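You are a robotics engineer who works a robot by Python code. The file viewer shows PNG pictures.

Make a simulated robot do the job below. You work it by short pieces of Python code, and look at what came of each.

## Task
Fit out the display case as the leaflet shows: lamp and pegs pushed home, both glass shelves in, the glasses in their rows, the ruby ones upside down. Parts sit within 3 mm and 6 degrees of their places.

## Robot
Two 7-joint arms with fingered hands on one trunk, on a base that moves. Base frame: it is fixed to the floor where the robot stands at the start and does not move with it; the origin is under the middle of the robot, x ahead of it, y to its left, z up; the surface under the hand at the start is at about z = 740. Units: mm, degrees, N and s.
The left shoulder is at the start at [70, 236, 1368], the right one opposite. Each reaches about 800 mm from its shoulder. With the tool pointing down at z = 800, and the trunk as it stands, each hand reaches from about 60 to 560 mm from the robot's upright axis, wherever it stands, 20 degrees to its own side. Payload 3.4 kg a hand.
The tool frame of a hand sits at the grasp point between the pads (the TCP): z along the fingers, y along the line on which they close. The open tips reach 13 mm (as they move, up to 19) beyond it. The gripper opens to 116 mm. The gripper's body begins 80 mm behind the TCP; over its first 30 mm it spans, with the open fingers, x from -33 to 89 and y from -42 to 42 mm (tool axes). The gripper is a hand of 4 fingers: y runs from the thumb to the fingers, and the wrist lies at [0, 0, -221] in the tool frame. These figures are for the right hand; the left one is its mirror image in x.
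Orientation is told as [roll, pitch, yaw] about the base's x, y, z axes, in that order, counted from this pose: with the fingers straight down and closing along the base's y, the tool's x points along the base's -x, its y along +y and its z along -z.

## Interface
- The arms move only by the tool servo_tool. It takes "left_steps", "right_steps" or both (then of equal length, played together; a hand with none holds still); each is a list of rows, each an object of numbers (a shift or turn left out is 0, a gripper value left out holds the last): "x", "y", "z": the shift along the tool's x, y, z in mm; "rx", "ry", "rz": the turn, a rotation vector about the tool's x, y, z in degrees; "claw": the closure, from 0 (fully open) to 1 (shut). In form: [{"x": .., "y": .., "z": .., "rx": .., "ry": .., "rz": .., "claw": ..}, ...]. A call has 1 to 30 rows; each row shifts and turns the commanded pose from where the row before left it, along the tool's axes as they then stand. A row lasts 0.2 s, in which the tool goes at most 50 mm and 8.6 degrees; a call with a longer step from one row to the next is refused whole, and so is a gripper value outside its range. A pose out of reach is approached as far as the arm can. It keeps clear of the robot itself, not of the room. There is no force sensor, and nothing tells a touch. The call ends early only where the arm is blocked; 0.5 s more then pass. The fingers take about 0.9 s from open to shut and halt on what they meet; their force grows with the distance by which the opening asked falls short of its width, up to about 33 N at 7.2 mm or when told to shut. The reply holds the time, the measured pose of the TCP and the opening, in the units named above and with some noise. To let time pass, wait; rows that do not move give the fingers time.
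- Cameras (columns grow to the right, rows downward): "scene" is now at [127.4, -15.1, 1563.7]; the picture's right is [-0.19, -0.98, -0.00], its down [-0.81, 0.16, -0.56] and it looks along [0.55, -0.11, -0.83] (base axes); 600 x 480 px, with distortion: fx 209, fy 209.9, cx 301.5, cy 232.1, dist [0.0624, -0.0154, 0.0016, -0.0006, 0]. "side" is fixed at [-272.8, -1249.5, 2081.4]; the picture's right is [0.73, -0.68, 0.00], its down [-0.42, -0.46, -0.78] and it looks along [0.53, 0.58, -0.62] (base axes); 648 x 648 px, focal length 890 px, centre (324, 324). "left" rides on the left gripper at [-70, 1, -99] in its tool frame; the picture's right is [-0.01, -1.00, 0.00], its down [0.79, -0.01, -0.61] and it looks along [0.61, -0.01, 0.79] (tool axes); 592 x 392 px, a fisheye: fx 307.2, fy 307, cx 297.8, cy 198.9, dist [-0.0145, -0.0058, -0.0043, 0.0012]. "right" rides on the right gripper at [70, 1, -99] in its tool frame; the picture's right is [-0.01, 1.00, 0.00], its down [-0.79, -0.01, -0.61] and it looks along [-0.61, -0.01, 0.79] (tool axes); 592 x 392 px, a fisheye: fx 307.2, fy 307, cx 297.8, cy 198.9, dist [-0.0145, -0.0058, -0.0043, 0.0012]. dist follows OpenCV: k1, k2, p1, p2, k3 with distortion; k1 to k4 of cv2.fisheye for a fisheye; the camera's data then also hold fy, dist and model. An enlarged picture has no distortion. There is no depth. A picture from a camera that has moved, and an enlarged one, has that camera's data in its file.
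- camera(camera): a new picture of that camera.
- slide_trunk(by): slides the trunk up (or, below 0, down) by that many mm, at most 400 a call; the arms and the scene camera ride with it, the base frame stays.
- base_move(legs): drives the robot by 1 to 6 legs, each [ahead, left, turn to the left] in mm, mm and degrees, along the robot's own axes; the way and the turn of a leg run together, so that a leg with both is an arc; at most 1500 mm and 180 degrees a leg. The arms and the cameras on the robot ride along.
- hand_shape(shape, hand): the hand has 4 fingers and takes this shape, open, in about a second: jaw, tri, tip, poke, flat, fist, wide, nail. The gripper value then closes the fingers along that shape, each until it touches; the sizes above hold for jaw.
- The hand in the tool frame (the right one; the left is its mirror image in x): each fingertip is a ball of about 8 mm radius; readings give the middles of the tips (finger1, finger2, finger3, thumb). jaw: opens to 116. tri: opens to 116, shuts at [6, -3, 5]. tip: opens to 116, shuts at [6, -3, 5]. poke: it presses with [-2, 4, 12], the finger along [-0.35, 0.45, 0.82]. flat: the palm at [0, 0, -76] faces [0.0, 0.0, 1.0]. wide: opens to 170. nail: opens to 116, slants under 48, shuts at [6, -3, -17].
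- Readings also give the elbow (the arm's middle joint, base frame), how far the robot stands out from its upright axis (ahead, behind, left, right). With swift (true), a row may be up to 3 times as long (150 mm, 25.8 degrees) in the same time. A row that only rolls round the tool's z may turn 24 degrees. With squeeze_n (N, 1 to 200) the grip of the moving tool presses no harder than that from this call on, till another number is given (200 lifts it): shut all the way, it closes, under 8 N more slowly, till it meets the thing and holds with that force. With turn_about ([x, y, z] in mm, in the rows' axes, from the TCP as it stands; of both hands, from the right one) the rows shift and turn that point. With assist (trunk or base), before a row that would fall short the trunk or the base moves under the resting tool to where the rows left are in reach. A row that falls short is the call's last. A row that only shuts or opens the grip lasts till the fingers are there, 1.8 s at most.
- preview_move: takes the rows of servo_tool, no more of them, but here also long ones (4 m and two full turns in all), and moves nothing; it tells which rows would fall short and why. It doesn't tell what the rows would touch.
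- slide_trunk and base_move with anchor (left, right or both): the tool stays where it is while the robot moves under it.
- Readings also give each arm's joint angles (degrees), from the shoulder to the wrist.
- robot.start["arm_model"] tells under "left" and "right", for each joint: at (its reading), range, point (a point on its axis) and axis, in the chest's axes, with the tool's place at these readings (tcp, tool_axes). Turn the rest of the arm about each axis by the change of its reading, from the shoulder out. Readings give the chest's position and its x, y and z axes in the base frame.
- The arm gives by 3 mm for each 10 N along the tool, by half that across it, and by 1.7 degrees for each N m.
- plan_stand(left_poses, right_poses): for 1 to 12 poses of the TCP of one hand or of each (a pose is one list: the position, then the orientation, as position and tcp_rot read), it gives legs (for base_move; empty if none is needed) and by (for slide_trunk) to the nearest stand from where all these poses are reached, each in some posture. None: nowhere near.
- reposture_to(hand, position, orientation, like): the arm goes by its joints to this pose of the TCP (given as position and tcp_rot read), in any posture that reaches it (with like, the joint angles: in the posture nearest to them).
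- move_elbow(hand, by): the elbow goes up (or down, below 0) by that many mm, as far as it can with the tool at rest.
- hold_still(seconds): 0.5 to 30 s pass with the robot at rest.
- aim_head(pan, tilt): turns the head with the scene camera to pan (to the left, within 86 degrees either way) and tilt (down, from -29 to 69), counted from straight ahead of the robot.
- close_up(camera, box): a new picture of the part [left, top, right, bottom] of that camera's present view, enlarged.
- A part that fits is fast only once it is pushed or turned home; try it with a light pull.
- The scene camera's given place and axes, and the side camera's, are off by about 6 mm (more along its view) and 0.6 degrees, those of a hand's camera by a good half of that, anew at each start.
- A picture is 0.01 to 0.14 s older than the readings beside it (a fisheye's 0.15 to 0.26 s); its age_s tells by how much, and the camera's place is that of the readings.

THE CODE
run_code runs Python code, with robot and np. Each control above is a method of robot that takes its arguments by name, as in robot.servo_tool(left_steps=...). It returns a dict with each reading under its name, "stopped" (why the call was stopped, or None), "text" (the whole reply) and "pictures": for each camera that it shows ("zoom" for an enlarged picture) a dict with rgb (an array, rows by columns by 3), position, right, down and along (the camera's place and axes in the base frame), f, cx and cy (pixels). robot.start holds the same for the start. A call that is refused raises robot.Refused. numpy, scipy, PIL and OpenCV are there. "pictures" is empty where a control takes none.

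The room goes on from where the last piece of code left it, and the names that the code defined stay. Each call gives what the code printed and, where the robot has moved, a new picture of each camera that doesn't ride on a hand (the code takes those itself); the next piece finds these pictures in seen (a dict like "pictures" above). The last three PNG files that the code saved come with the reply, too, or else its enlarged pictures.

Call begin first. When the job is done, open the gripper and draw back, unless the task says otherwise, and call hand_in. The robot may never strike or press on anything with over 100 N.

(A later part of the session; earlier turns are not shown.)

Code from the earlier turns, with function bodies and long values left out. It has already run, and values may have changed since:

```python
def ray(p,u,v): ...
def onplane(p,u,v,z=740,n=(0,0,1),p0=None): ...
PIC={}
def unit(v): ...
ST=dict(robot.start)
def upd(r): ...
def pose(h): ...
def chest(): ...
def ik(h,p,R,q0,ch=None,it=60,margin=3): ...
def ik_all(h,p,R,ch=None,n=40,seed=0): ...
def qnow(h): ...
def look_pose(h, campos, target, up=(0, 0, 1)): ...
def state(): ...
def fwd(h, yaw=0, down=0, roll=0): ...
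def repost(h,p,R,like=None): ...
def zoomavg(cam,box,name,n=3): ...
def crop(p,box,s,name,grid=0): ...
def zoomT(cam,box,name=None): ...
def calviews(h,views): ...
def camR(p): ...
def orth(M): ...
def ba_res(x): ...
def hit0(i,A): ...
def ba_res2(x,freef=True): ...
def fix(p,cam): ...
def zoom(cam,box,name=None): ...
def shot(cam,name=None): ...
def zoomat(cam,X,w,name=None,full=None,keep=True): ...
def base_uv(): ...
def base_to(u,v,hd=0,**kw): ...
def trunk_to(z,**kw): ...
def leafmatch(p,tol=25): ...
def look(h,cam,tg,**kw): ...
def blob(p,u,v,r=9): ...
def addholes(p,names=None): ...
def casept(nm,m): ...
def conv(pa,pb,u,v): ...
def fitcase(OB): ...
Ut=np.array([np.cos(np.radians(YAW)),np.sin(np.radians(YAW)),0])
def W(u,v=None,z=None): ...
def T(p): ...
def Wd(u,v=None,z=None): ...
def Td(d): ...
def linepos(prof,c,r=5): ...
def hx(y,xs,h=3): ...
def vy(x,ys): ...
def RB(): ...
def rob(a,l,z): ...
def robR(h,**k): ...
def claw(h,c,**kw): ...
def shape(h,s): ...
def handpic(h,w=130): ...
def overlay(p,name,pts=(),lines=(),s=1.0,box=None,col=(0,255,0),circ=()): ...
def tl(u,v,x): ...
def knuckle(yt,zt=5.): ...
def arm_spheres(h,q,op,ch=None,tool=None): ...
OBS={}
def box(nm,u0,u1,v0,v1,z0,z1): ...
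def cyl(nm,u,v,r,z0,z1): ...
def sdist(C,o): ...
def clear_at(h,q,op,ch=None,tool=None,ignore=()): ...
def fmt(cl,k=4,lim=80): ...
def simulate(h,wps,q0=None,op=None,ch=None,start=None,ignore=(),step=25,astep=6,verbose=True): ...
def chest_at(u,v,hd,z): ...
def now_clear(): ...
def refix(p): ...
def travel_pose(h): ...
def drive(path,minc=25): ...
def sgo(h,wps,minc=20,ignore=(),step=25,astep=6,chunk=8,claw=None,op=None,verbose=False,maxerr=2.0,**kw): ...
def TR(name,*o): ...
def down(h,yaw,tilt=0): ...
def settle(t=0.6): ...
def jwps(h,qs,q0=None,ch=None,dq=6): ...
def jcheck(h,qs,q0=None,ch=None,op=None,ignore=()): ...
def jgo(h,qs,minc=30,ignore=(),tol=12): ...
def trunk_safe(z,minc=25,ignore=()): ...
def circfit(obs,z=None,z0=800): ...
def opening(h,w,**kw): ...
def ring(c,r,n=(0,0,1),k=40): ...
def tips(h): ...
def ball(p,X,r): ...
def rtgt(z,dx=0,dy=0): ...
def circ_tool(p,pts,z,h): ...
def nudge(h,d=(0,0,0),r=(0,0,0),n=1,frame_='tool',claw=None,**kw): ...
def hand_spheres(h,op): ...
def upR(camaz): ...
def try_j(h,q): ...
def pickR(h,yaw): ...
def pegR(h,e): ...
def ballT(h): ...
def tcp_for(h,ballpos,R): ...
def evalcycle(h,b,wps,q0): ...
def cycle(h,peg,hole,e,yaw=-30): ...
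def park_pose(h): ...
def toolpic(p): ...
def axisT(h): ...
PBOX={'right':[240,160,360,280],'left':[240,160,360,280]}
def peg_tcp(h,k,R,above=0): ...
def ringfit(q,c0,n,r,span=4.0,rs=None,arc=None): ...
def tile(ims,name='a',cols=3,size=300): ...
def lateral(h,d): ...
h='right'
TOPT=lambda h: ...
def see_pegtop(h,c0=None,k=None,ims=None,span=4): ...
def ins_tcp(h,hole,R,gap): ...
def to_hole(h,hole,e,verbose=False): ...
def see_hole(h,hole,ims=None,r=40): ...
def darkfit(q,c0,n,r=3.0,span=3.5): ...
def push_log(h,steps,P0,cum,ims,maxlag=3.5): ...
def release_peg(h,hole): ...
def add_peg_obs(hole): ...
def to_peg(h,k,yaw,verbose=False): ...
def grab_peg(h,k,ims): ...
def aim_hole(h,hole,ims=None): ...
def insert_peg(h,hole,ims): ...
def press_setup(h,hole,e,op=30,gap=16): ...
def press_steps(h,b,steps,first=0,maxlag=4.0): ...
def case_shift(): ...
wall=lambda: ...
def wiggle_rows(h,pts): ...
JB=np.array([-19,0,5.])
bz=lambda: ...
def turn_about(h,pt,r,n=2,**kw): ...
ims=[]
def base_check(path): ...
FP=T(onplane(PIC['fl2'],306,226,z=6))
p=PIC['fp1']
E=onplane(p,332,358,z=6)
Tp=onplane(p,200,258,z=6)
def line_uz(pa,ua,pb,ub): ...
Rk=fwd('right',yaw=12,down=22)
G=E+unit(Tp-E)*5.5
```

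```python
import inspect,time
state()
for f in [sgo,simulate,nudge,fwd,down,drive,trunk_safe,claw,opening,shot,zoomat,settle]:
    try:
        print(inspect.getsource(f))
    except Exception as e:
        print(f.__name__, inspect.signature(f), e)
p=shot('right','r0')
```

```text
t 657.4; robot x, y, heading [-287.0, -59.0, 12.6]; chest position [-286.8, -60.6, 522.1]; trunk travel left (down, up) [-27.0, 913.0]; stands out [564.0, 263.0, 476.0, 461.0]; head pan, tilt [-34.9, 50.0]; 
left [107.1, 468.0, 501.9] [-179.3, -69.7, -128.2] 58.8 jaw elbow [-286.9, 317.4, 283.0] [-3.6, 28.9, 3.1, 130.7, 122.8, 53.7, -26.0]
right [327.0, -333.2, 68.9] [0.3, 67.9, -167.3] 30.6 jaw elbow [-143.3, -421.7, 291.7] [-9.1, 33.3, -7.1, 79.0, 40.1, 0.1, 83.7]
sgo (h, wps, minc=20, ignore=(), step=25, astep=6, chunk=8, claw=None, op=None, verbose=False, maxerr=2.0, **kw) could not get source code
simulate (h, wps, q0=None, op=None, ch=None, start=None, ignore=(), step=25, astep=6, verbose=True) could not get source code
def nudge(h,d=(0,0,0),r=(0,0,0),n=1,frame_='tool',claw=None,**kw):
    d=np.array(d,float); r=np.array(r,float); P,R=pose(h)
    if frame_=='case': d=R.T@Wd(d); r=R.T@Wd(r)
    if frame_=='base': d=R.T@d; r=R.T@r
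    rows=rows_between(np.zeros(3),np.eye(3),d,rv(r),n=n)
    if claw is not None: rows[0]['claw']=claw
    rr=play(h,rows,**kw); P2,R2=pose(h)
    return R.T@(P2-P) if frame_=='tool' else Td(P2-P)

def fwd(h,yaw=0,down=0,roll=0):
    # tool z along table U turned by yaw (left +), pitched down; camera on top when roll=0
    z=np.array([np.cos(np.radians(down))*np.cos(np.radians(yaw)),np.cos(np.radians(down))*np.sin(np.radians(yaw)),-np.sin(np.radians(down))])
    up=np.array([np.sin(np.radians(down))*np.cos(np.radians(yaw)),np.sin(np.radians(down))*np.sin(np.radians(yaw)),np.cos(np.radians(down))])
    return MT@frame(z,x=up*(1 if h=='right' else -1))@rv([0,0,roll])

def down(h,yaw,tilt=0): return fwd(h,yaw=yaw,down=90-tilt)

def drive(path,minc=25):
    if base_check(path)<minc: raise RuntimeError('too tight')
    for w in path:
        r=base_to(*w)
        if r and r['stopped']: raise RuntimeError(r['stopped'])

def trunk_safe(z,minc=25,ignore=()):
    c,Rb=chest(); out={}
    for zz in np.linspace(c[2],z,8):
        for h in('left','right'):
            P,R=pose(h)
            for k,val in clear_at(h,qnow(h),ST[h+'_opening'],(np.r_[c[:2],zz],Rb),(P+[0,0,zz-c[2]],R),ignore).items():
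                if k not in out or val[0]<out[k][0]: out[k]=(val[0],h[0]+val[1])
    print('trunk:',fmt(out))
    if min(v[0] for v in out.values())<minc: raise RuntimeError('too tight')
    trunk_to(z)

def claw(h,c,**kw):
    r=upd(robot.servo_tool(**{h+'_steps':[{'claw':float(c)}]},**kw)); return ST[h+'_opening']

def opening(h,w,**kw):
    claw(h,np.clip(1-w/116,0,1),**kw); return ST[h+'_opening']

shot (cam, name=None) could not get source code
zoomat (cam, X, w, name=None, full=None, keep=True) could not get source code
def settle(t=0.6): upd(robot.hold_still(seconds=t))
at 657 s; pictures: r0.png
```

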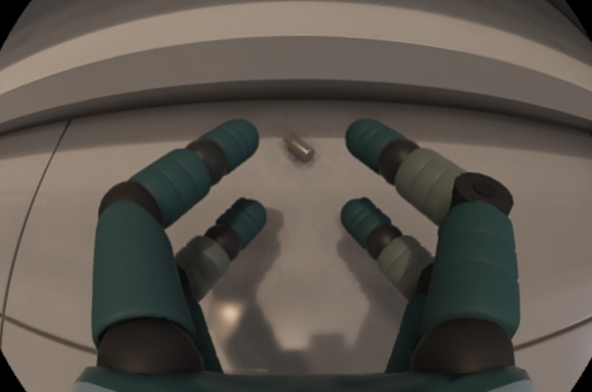

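```python
print(T(E),T(Tp),JB)
print({k:OBS[k] for k in OBS if k in('tlow','plinth','floor')} if isinstance(OBS,dict) else type(OBS))
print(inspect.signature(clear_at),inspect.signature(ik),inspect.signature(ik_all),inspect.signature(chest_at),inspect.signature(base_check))
h='right'
for bu in (-739,-720):
  ch=chest_at(bu,383,0,522)
  for yaw in (-5,0,5):
    for dn in (17,19,22):
        for u0 in (-124,):
            R=fwd(h,yaw,dn); B=W(u0,-20,9.5); P=B-R@np.array(JB)
            r=ik(h,P,R,qnow(h),ch)
            q=r[0]
            print(bu,yaw,dn,u0,np.round(q),np.round(r[1:],1),fmt(clear_at(h,q,30,ch,(P,R),())))
```

```text
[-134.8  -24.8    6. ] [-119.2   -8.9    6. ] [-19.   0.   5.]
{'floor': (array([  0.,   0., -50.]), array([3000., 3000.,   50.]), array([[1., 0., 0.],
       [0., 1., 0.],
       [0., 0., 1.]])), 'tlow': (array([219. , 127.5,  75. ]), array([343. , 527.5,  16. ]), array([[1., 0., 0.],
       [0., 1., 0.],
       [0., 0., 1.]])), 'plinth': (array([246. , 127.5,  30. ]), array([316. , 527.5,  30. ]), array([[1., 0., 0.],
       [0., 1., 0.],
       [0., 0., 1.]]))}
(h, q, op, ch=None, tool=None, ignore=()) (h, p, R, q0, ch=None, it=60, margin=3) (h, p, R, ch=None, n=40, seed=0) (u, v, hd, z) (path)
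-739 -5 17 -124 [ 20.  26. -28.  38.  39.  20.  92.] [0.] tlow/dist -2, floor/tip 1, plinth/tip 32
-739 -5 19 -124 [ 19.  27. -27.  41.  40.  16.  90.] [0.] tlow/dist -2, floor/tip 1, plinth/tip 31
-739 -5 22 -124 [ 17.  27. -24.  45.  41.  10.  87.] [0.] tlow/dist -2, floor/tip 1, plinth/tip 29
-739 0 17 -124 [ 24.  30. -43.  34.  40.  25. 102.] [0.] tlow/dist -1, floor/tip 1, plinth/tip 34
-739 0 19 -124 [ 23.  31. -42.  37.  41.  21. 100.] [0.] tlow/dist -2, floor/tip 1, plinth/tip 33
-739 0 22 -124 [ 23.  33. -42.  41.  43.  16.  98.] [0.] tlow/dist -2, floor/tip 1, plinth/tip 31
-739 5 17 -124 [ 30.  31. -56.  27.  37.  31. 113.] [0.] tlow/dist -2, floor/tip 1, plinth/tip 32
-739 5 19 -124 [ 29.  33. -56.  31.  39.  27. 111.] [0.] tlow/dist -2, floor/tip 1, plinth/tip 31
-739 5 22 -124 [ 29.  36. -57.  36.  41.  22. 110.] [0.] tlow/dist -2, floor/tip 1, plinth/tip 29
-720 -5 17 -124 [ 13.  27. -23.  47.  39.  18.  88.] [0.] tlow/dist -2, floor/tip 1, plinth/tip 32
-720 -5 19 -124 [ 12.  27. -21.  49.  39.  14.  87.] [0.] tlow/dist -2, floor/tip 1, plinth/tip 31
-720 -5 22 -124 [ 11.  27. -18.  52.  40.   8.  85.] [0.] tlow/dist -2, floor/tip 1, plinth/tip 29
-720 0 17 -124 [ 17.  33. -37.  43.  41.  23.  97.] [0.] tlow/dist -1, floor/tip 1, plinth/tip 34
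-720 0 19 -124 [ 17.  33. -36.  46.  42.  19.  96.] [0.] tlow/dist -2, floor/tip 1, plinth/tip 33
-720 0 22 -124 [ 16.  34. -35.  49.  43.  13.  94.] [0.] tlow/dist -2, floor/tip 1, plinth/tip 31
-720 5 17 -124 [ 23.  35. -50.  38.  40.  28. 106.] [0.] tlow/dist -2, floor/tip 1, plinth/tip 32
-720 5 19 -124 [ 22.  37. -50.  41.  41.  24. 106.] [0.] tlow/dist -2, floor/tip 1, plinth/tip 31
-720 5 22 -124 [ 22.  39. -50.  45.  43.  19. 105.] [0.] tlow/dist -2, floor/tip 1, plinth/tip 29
at 657 s; pictures: none, as the robot has not moved
```

```python
h='right'
opening(h,36)
R=fwd(h,-3,18)
def atB(u,v,z,R=None): return (W(u,v,z)-R@np.array(JB),R)
sgo(h,[atB(-175,-19,20,R),atB(-150,-19,11,R)],minc=-1,step=12)
settle(0.5)
P,Rn=pose(h); print(T(P+Rn@JB))
p=shot('right','r0')
```

```text
right at [-149.4  -19.    32.1] err [-0.6  0.1  1.5] [ 0.1 -0.1  0.4] op 35.9 elb [-602.   22.  288.] q [ 10.  30. -23.  52.  39.  16.  90.] | floor/tip 4, tlow/tip 9, plinth/tip 59
[-150.4  -18.9   12.5]
at 660 s; pictures: scene, side, r0.png
```

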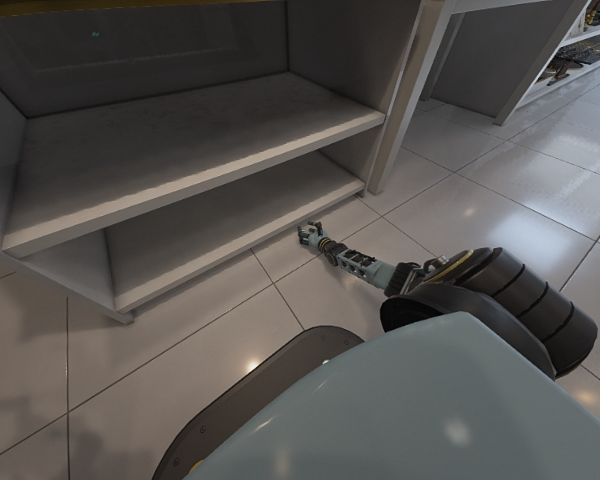

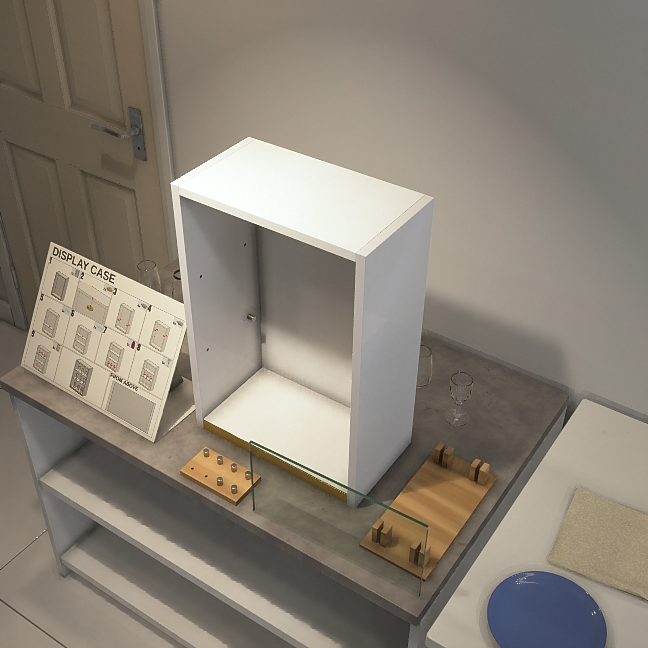

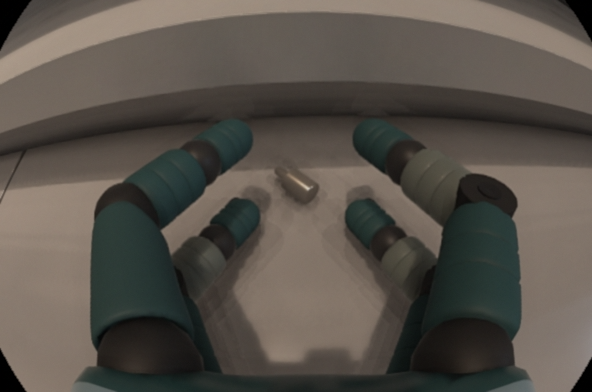

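```python
print(nudge(h,(0,0,-3),frame_='case'))
for i in range(3):
    print(nudge(h,(8,0,0),frame_='case',n=2))
    P,Rn=pose(h); print(T(P+Rn@JB), ST[h+'_opening'])
settle(0.5)
p=shot('right','r0')
```

```text
[-0.1  0.8 -2.8]
[ 6.1 -1.4 -0.6]
[-144.4  -19.5    9.1] 35.9
[10.1  2.   0.5]
[-134.3  -17.4    9.6] 35.9
[ 6.5 -1.2 -0.2]
[-127.8  -18.7    9.4] 35.9
at 664 s; pictures: scene, side, r0.png
```

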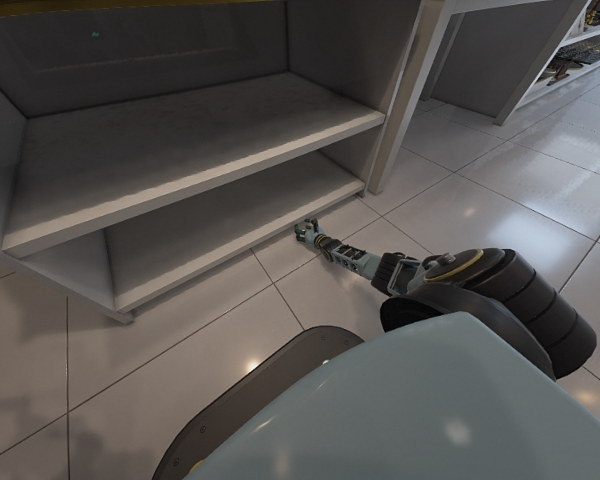

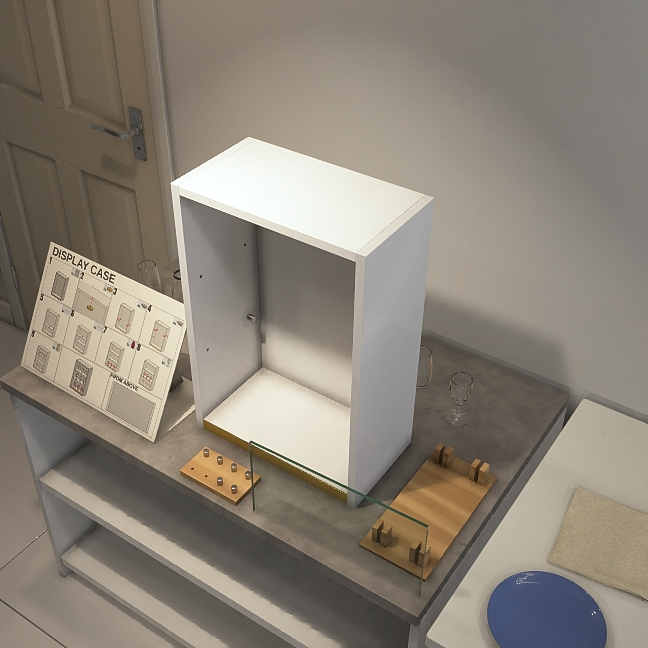

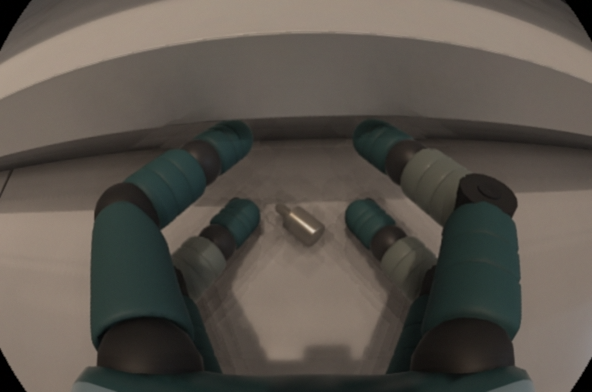

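```python
print(nudge(h,(3,-0.7,0),frame_='case',n=2))
for w in (26,18,12,6):
    opening(h,w,squeeze_n=3)
    print(w,ST[h+'_opening'])
settle(0.5)
P,Rn=pose(h); print(T(P+Rn@JB))
p=shot('right','r0')
```

```text
[ 4.1 -0.5  0.3]
26 24.2
18 17.2
12 14.2
6 11.1
[-123.5  -19.5    9.9]
at 674 s; pictures: scene, side, r0.png
```

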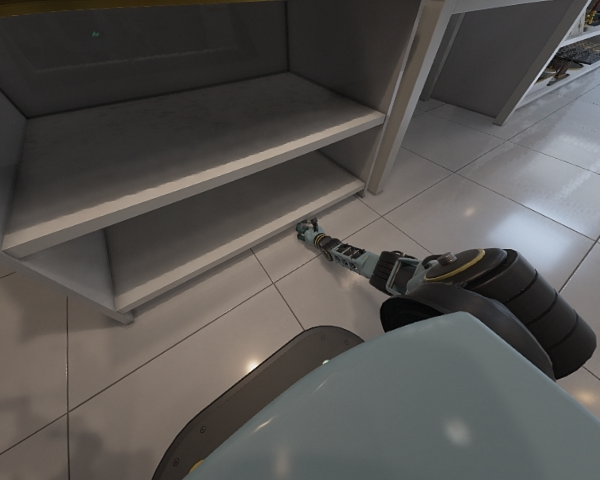

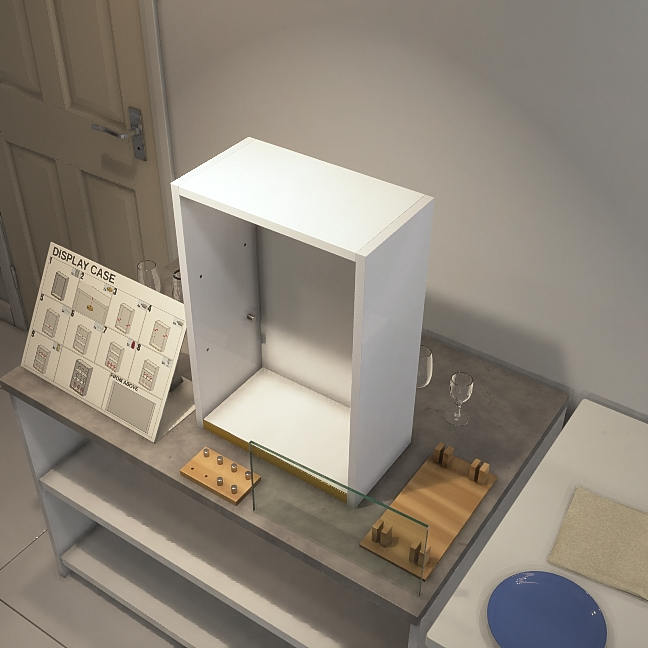

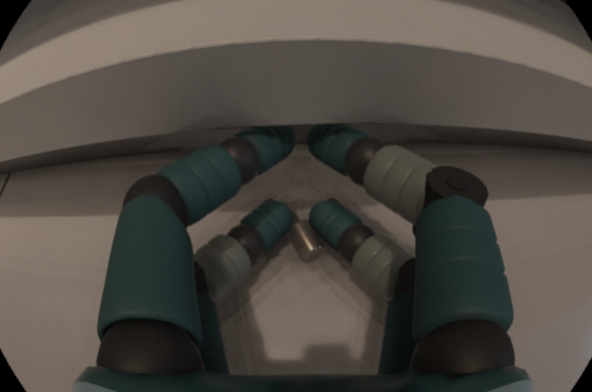

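```python
ims=[]
for i in range(3):
    P,Rn=pose(h); B=T(P+Rn@JB)
    print(nudge(h,(-15,0,9.4-B[2]),frame_='case',n=6), ST[h+'_opening'])
    settle(0.5)
    p=shot('right'); ims.append(crop(p,(200,140,400,300)) if False else p['rgb'][140:300,200:400])
from PIL import Image
Image.fromarray(np.hstack(ims)).resize((1500,400),Image.LANCZOS).save('t.png')
P,Rn=pose(h); print(T(P+Rn@JB))
```

```text
[-14.2  -0.3  -0.4] 11.1
[-15.2   1.5   0.3] 11.1
[-15.9  -0.4   0. ] 11.2
[-168.8  -18.4    9.6]
at 680 s; pictures: scene, side, t.png
```

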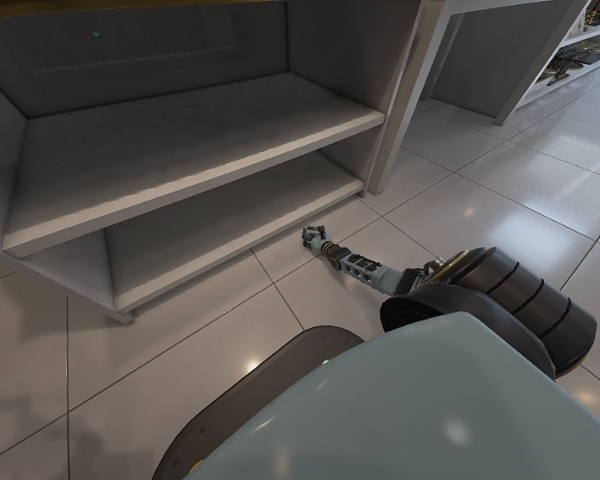

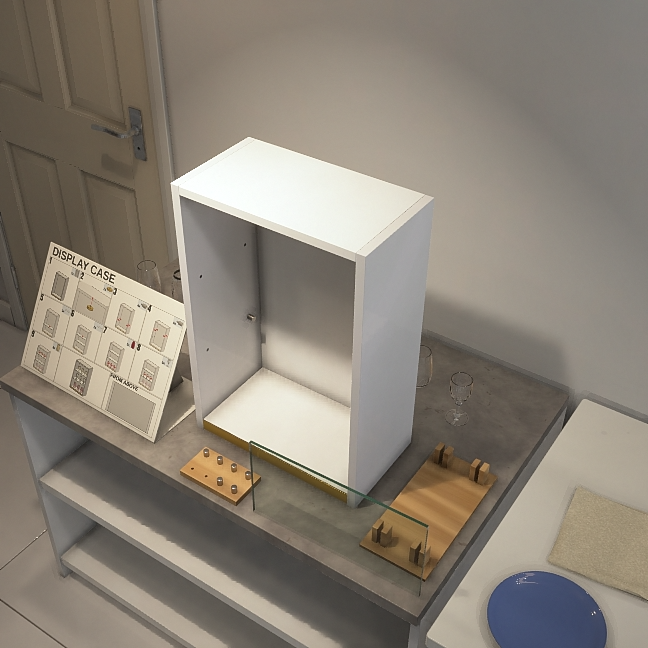

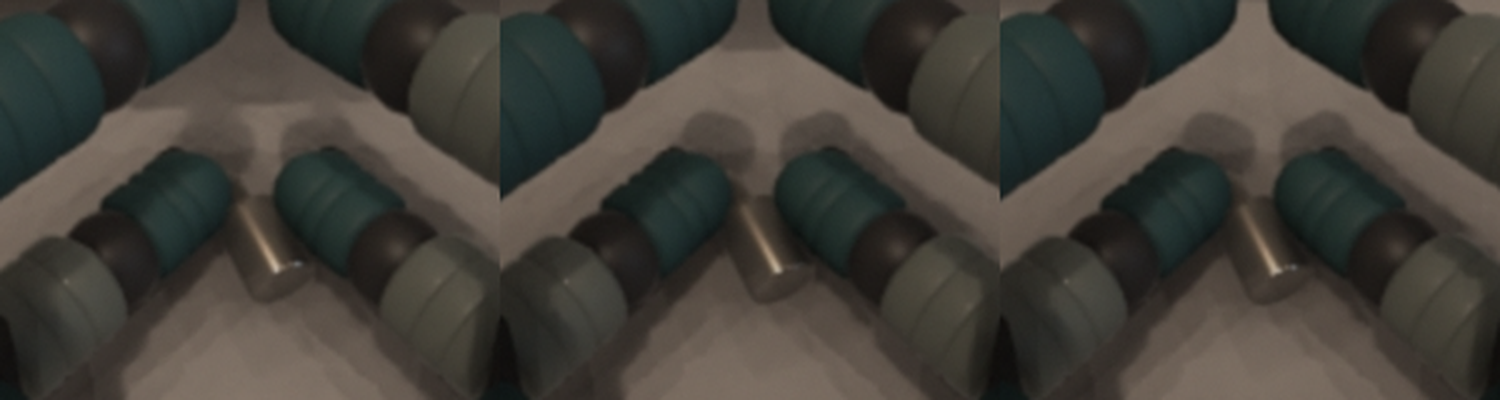

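```python
ims=[]
R=fwd(h,-3,18)
for u in (-200,-230,-260,-290):
    sgo(h,[atB(u,-15,9.2,R)],minc=-1,step=4)
    settle(0.5)
    p=shot('right'); ims.append(p['rgb'][140:300,200:400])
    P,Rn=pose(h); print(T(P+Rn@JB))
Image.fromarray(np.hstack(ims)).resize((1600,320),Image.LANCZOS).save('t.png')
am=robot.start['arm_model']['right']
print([j['range'] for j in am['joints']] if 'joints' in am else am)
print({k:v for k,v in ST.items() if 'right' in k})
```

```text
right at [-198.7  -15.7   28.8] err [ 0.2 -0.7 -0. ] [ 0.  -0.  -0.2] op 11.2 elb [-654.   15.  278.] q [ -3.  30. -14.  64.  40.  14.  84.] | floor/tip 1, tlow/tip 56
[-199.9  -15.5    9.1]
right at [-228.7  -15.9   29.3] err [ 0.2 -0.8  0.5] [ 0.  -0.  -0.2] op 10.3 elb [-683.   16.  279.] q [-10.  30. -11.  70.  41.  14.  82.] | floor/tip 1
[-229.9  -15.8    9.6]
right at [-258.7  -14.1   28.6] err [ 0.2  1.  -0.2] [0.1 0.1 0.2] op 10.4 elb [-711.   10.  283.] q [-16.  30.  -9.  75.  42.  16.  82.] | floor/tip 0
[-259.9  -14.     9. ]
right at [-290.4  -15.8   29.3] err [-1.5 -0.7  0.5] [-0.1  0.1 -0. ] op 10.4 elb [-732.   10.  293.] q [-23.  30.  -6.  80.  42.  17.  80.] | floor/tip 1
[-291.6  -15.6    9.7]
{'at': [-16.96, 128.14, 36.49, 128.44, -52.67, 78.38, 142.47], 'range': [[-66.0, 170.0], [-23.0, 147.0], [-147.0, 147.0], [2.0, 144.0], [-164.0, 164.0], [-115.0, 115.0], [-172.0, 172.0]], 'point': [[66.6, -168.4, 0.4], [66.6, -235.3, 0.4], [81.3, -299.8, 48.9], [141.4, -439.8, 168.3], [219.6, -375.5, 166.1], [342.9, -215.2, 124.9], [343.2, -215.3, 69.9]], 'axis': [[0.0, -1.0, 0.0006], [-0.9572, 0.0002, 0.2893], [0.1786, -0.7862, 0.5916], [-0.3863, 0.4969, 0.7771], [0.5977, 0.7765, -0.1994], [-0.7929, 0.6094, -0.0035], [0.004, -0.0005, -1.0]], 'slides': [False, False, False, False, False, False, False], 'tcp':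 [343.8, -215.4, -96.5], 'tool_axes': [[-1.0, 0.0002, -0.004], [0.0002, 1.0, -0.0005], [0.004, -0.0005, -1.0]]}
{'right_position': [237.9, -349.9, 29.3], 'right_tcp_rot': [0.3, 71.9, -170.1], 'right_opening': 10.4, 'right_shape': 'jaw', 'right_fingertips': [[19.3, 8.8, 3.2], [-19.0, 9.5, 2.1], [-18.8, -10.8, 4.1], [18.8, -11.1, 3.3]], 'right_joint angles': [-22.8, 30.5, -6.4, 79.7, 41.8, 17.3, 80.6], 'right_elbow': [-198.8, -421.1, 293.1], "right joints allow a turn about the tool's z of": [110.0, -160.0], 'right hand out of reach, approached as far as the arm can': 'row 9 (row 9: the arm is stretched; short by 4.0 mm and 1.0 degrees)'}
at 690 s; pictures: scene, side, t.png
```

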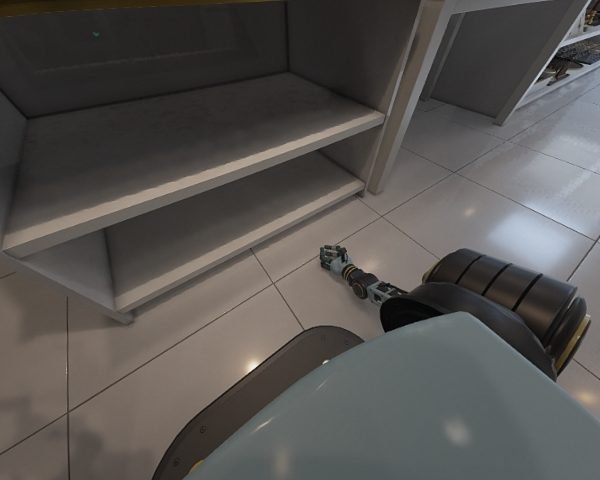

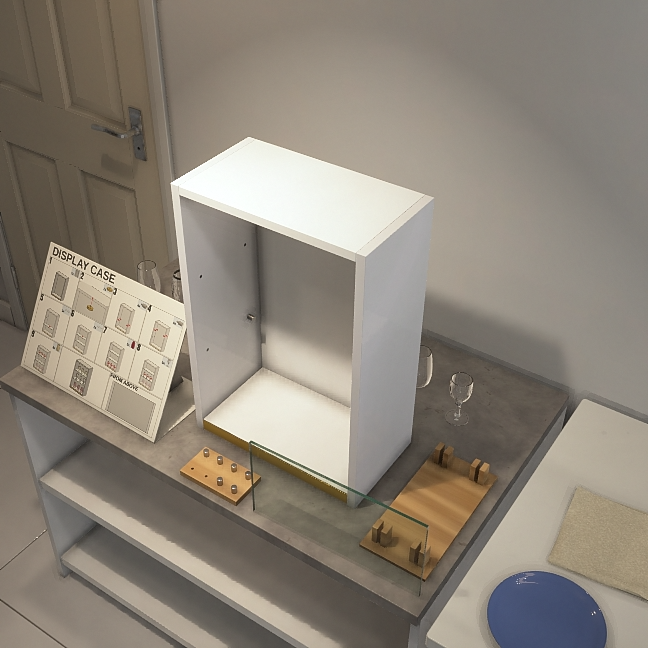

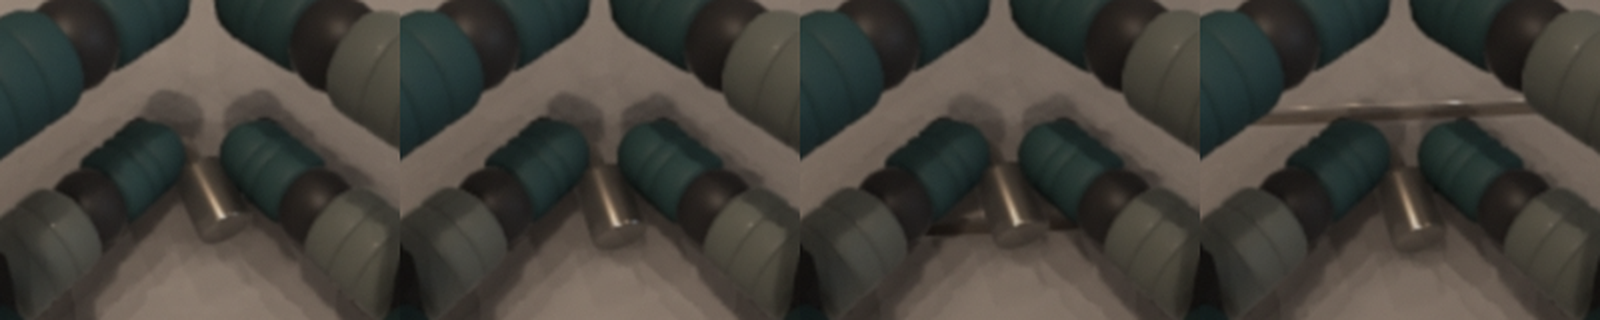

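```python
opening(h,20,squeeze_n=8); opening(h,34)
sgo(h,[atB(-290,-15,30,R),atB(-320,-15,80,fwd(h,-3,35))],minc=-1,step=10)
settle(0.6)
p=shot('right','r0')
zp=zoomat('right',W(-298,-17,6),50,'z0')
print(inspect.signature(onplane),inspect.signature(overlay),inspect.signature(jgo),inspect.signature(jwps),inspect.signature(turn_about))
ch=chest()
for yaw in (195,100,0):
    Rr=down(h,yaw); P=W(-298,-17,9)-Rr@np.array(JB)
    sols=ik_all(h,P,Rr,ch)
    print(yaw)
    for s in sols[:8]:
        q=s if np.ndim(s)==1 and len(s)==7 else s[0]
        print('  ',np.round(q),fmt(clear_at(h,q,30,ch,(P,Rr),('floor',))))
```

```text
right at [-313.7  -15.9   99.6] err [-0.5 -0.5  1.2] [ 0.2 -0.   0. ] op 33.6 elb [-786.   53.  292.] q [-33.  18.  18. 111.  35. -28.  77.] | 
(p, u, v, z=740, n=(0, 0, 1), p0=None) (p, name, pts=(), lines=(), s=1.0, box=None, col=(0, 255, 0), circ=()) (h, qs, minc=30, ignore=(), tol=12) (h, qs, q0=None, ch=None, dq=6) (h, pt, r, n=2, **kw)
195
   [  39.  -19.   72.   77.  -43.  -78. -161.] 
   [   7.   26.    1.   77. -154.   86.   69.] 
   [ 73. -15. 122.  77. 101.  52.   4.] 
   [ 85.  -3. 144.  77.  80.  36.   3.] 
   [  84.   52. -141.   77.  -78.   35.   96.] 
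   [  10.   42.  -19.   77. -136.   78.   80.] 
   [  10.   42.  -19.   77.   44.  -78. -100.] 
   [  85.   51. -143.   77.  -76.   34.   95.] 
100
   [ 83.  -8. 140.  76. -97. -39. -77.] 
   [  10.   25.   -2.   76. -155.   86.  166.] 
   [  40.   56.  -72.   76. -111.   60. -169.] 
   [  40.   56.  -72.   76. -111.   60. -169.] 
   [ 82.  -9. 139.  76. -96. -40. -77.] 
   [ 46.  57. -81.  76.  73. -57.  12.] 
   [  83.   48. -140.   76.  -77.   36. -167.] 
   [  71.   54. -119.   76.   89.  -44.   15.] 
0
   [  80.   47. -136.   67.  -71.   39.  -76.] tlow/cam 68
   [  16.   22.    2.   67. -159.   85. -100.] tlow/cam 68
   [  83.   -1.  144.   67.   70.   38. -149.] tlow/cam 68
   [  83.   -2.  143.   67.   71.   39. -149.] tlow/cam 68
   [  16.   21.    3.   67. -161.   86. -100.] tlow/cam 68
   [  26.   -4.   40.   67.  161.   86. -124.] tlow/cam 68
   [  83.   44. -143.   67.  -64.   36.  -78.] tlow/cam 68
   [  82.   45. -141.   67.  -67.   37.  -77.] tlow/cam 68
at 695 s; pictures: scene, side, r0.png, z0.png
```

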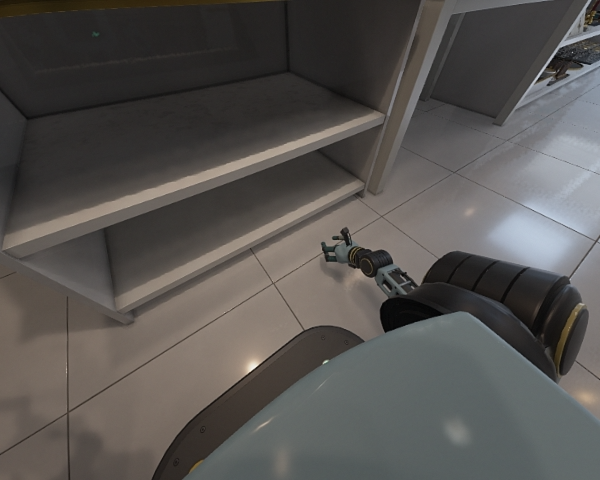

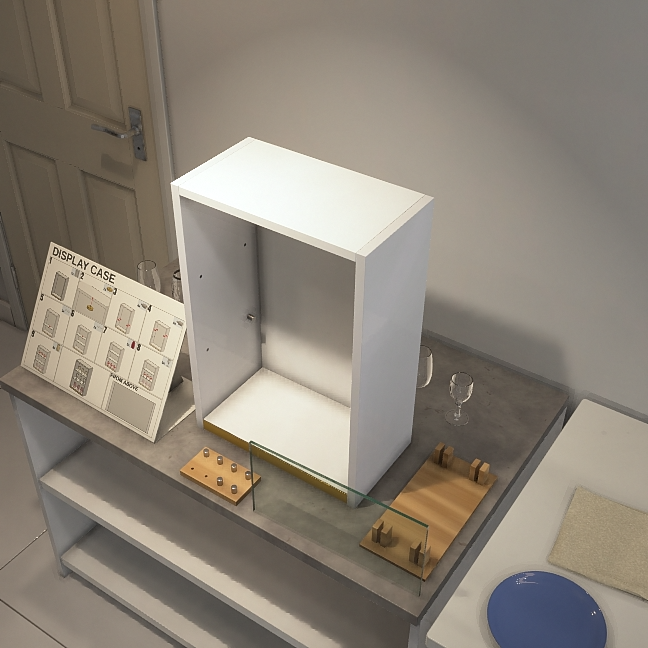

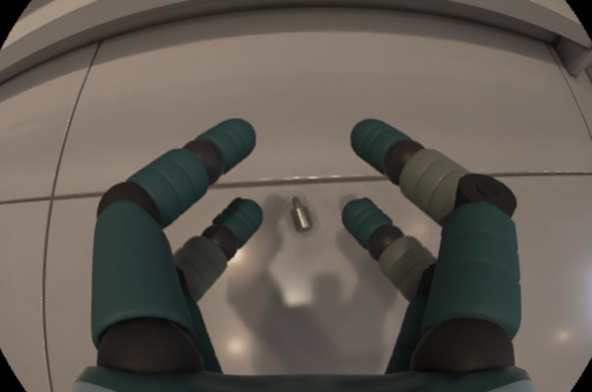

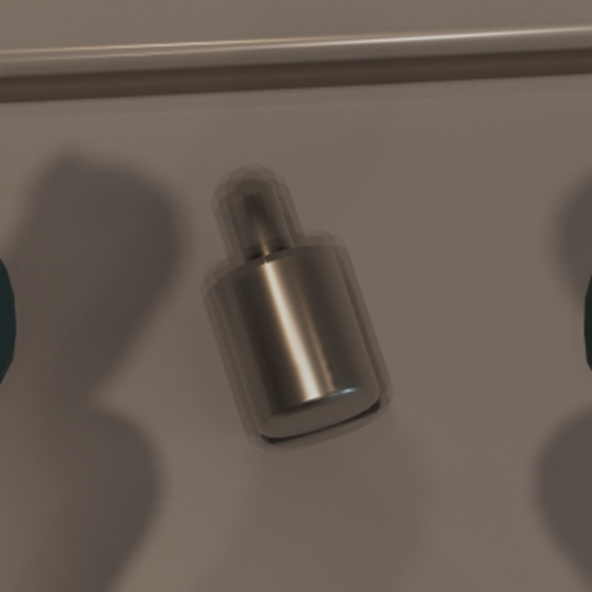

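```python
E=onplane(zp,320,413,z=6); Tp=onplane(zp,250,182,z=6)
print(T(E),T(Tp),np.linalg.norm(Tp-E))
a=Td(Tp-E); py=np.degrees(np.arctan2(a[1],a[0])); print(py)
C=T(E+unit(Tp-E)*6.5)
wps=[atB(-320,-15,110,fwd(h,0,60)),atB(-320,-15,110,down(h,0)),atB(-320,-15,110,down(h,60)),atB(-320,-15,110,down(h,120)),atB(C[0],C[1],100,down(h,py+180)),atB(C[0],C[1],45,down(h,py+180))]
sgo(h,wps,minc=20,verbose=True)
opening(h,26)
settle(0.6)
p=shot('right','r0')
zp=zoomat('right',W(C[0],C[1],6),50,'z0')
```

```text
[-309.4  -18.7    6. ] [-286.6  -13.3    6. ] 23.400139450849437
13.20528955959429
  sim [-306.   -15.   123.8] ikerr 0.0 dq 9 [-18.  28.  16. 113.  33. -70.  88.] elb [-719.   10.  288.] | floor/tip 78
  sim [-301.  -15.  115.] ikerr 0.0 dq 6 [  10.   34.   -1.   91.   35. -100.   92.] elb [-604.   -8.  305.] | 
  sim [-310.5    1.5  115. ] ikerr 0.0 dq 5 [  9.  45. -12.  95.  46. -95.  42.] elb [-612.  -42.  331.] | 
  sim [-329.5    1.5  115. ] ikerr 0.0 dq 5 [  8.  56. -19. 100.  55. -88. -11.] elb [-623.  -74.  365.] | 
  sim [-321.6  -21.5  105. ] ikerr 0.0 dq 6 [ 14.  61. -29.  94.  61. -81. -86.] elb [-612.  -87.  390.] | 
  sim [-321.6  -21.5   50. ] ikerr 0.0 dq 3 [ 14.  56. -32.  86.  57. -75. -89.] elb [-607.  -70.  366.] | floor/tip 36
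right at [-321.7  -20.7   47.9] err [-0.1  0.8 -2.1] [ 0.1 -0.1 -0.4] op 33.6 elb [-607.  -72.  367.] q [ 13.  56. -32.  87.  56. -75. -88.] | floor/tip 34
at 710 s; pictures: scene, side, r0.png, z0.png
```

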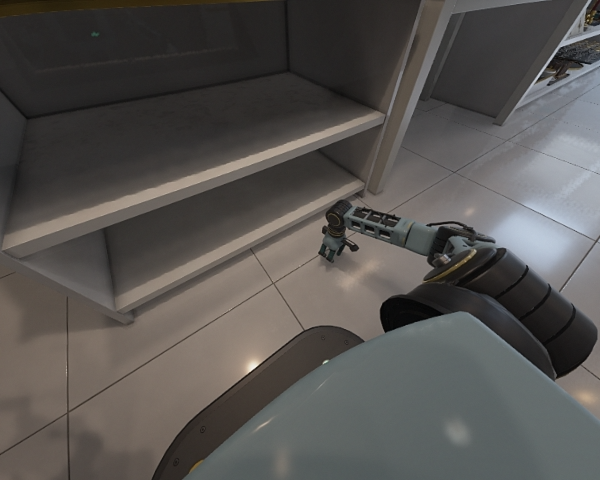

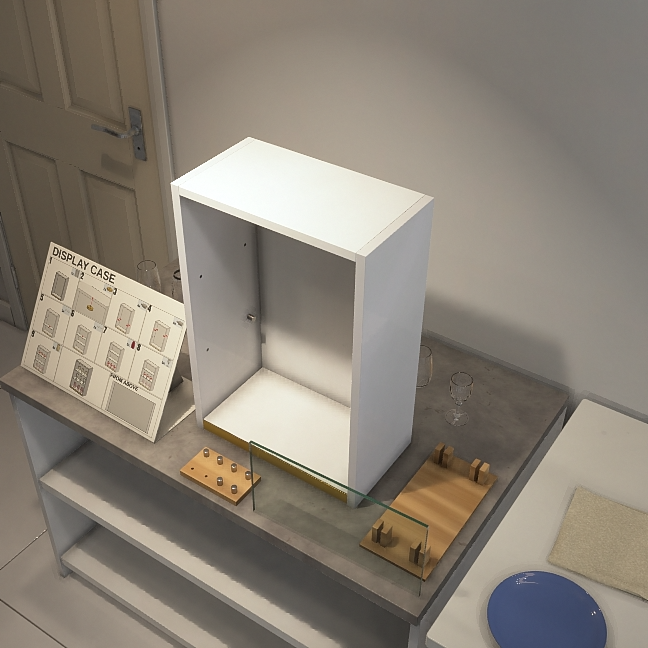

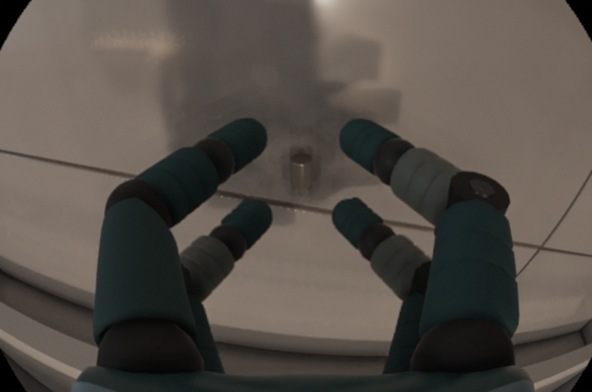

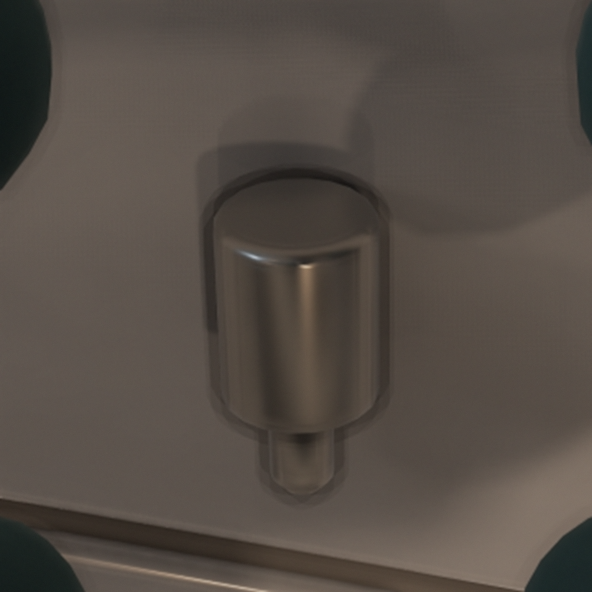

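```python
E=onplane(zp,297,218,z=6); Tp=onplane(zp,302,485,z=6)
print(T(E),T(Tp),np.linalg.norm(Tp-E))
a=Td(Tp-E); py=np.degrees(np.arctan2(a[1],a[0])); print(py)
C=T(E+unit(Tp-E)*6.5)
Rf=down(h,py+180,4)
print('far lower?',(Rf@np.array([-19,0,5]))[2],(Rf@np.array([19,0,5]))[2])
opening(h,17)
sgo(h,[atB(C[0],C[1],20,Rf)],minc=2,step=8)
settle(0.6)
def ballpos(h='right'):
    P,Rn=pose(h); ft=np.array(ST[h+'_fingertips']); return T(P+Rn@(ft[1]+ft[2])/2)
print(ballpos(),ST[h+'_fingertips'])
zp=zoomat('right',W(C[0],C[1],6),60,'z0')
```

```text
[-309.6  -18.5    6. ] [-286.7  -12.8    6. ] 23.609594069303313
13.911013328115324
far lower? -6.313193252437501 -3.6624472501607417
right at [-321.3  -21.6   27.3] err [ 0.1 -0.2  1. ] [-0.3 -0.1  0.1] op 16.8 elb [-591.  -55.  349.] q [ 18.  51. -35.  79.  54. -77. -91.] | floor/tip 12
[-302.8  -17.3   21.6] [[19.2, 17.3, 5.0], [-19.3, 17.0, 3.9], [-19.2, -17.4, 4.9], [18.7, -17.7, 4.3]]
at 713 s; pictures: scene, side, z0.png
```

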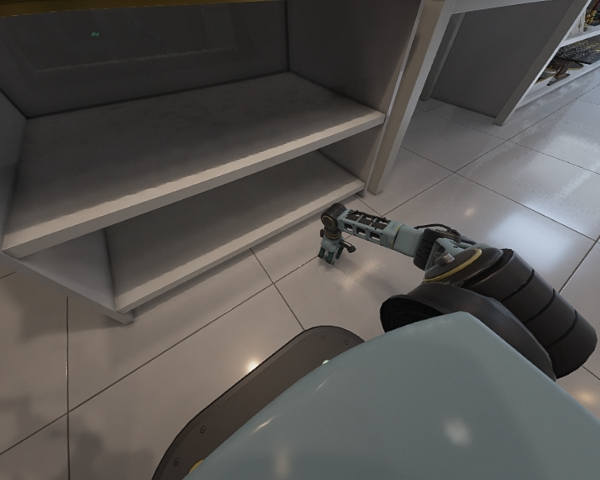

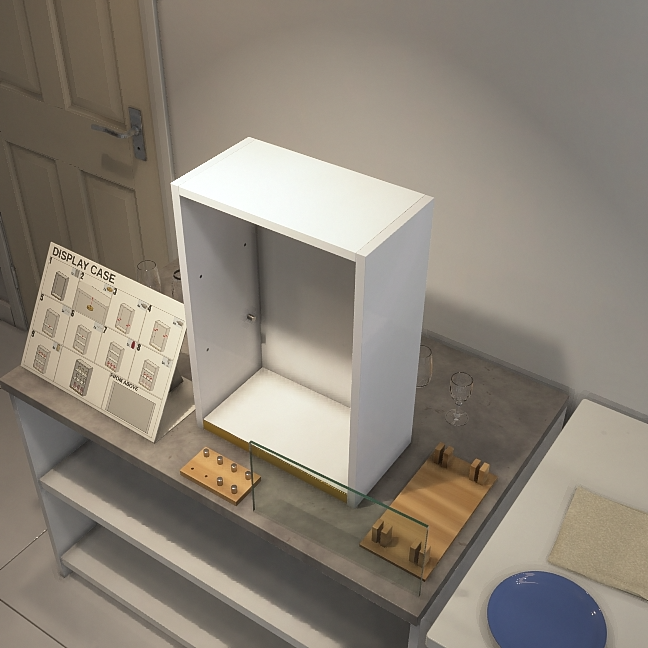

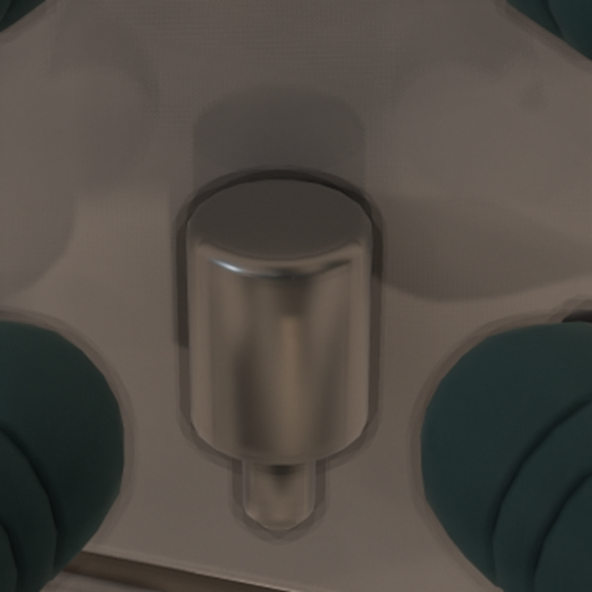

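```python
opening(h,17,squeeze_n=30)
cmd=ballpos()[2]
ims=[]
for dz in (6,4,2,2,2,2,2):
    nudge(h,(0,0,-dz),frame_='case',n=2); cmd-=dz
    settle(0.5)
    print(round(cmd,1),np.round(ballpos(),1),ST[h+'_opening'],ST[h+'_fingertips'][1:3],T(pose(h)[0])[2])
P,Rn=pose(h)
zp=zoomat('right',P+Rn@np.array([-19,0,8]),50,'z0')
```

```text
15.6 [-301.6  -16.9   15.4] 16.8 [[-19.3, 17.0, 3.9], [-19.2, -17.4, 4.9]] 21.1
11.6 [-303.2  -16.4   11.8] 16.8 [[-19.3, 17.0, 3.9], [-19.2, -17.4, 4.9]] 17.5
9.6 [-304.2  -16.5    8.7] 16.8 [[-19.3, 17.0, 3.9], [-19.2, -17.4, 4.9]] 14.4
7.6 [-304.3  -16.9    8.5] 16.5 [[-18.9, 15.7, 4.1], [-19.2, -17.4, 4.9]] 14.2
5.6 [-303.7  -17.5    7.8] 16.4 [[-19.6, 14.7, 5.4], [-19.2, -17.4, 4.9]] 14.1
3.6 [-304.1  -17.3   10.1] 16.7 [[-18.9, 16.8, 5.0], [-18.4, -15.9, 4.8]] 16.1
1.6 [-303.7  -17.    10.6] 16.9 [[-18.4, 17.1, 4.3], [-19.8, -16.8, 4.0]] 15.8
at 722 s; pictures: scene, side, z0.png
```

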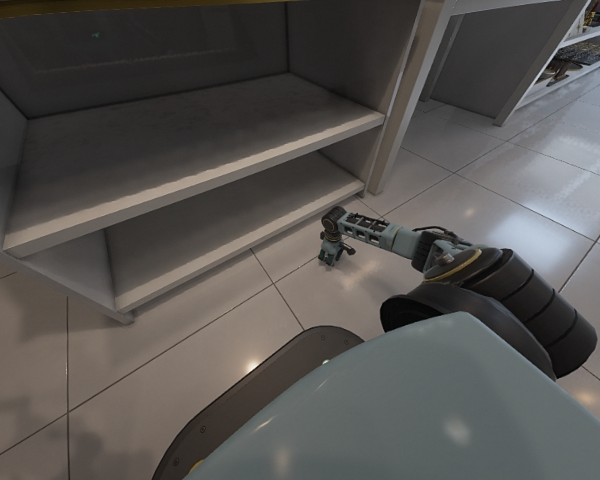

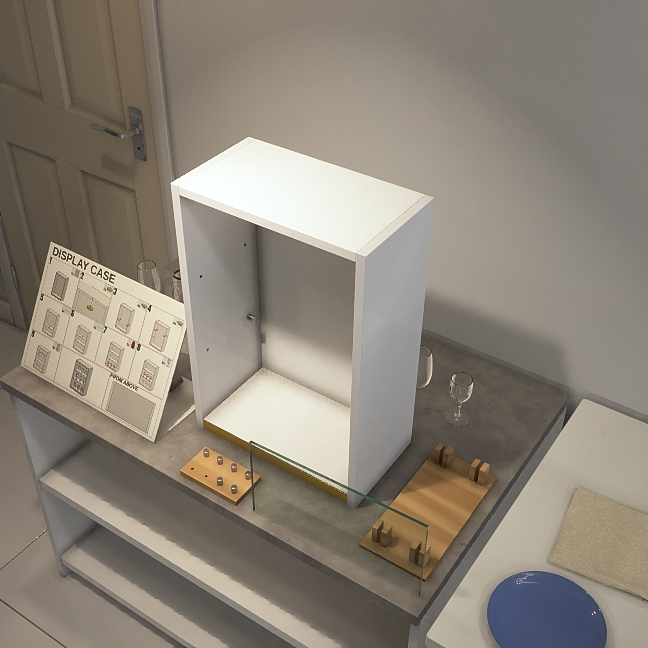

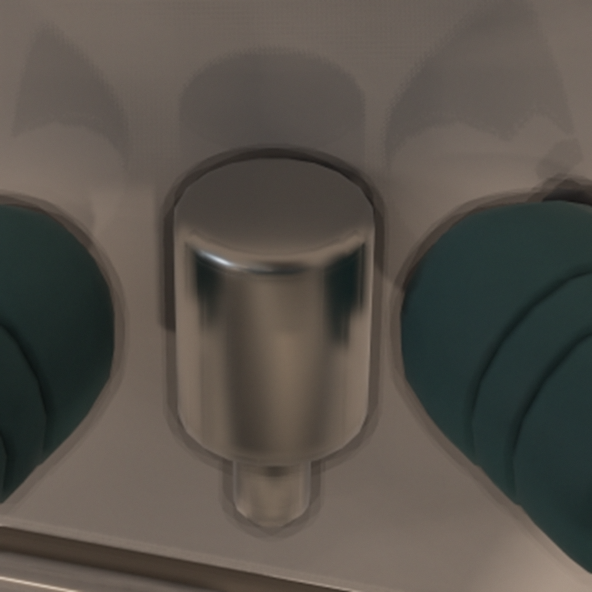

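```python
P,Rn=pose(h)
d=Rn.T@np.array([0,0,-1.0])
r=robot.servo_tool(right_steps=[dict(x=d[0]*1.5,y=d[1]*1.5,z=d[2]*1.5)]*4); upd(r)
print(r['stopped']); print(r['text'])
print(ballpos())
settle(0.5); print(ballpos())
```

```text
None
t: 723.0
left_position: [106.5, 468.8, 503.2]
left_tcp_rot: [-178.5, -69.6, -128.9]
left_opening: 58.8
left_shape: jaw
left_fingertips: [[-19.5, 37.9, 4.4], [18.7, 36.2, 3.8], [18.9, -36.7, 5.2], [-18.2, -37.3, 5.0]]
left_joint angles: [-3.6, 28.9, 3.0, 130.6, 122.7, 53.7, -25.9]
left_elbow: [-286.9, 317.4, 283.0]
right_position: [208.9, -362.8, 14.6]
right_tcp_rot: [-0.2, 2.9, 26.9]
right_opening: 17.5
right_shape: jaw
right_fingertips: [[19.2, 17.3, 5.0], [-18.4, 17.1, 4.3], [-19.8, -16.8, 4.0], [18.7, -17.7, 4.3]]
right_joint angles: [17.1, 49.4, -35.2, 76.3, 53.4, -74.3, -92.8]
right_elbow: [-48.1, -450.0, 345.2]
right joints allow a turn about the tool's z of: [280.0, -80.0]
trunk travel left (down, up): [-27.0, 913.0]
robot x, y, heading: [-287.1, -59.1, 12.6]
stands out: [546.0, 263.0, 477.0, 506.0]
chest position: [-289.1, -60.1, 522.4]
chest axes: [[0.9754, 0.2202, 0.0017], [-0.2202, 0.9754, -0.0029], [-0.0023, 0.0025, 1.0]]
head pan, tilt: [-34.9, 50.0]
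[-303.3  -17.1    9.5]
[-303.1  -17.6    9.3]
at 724 s; pictures: scene, side
```

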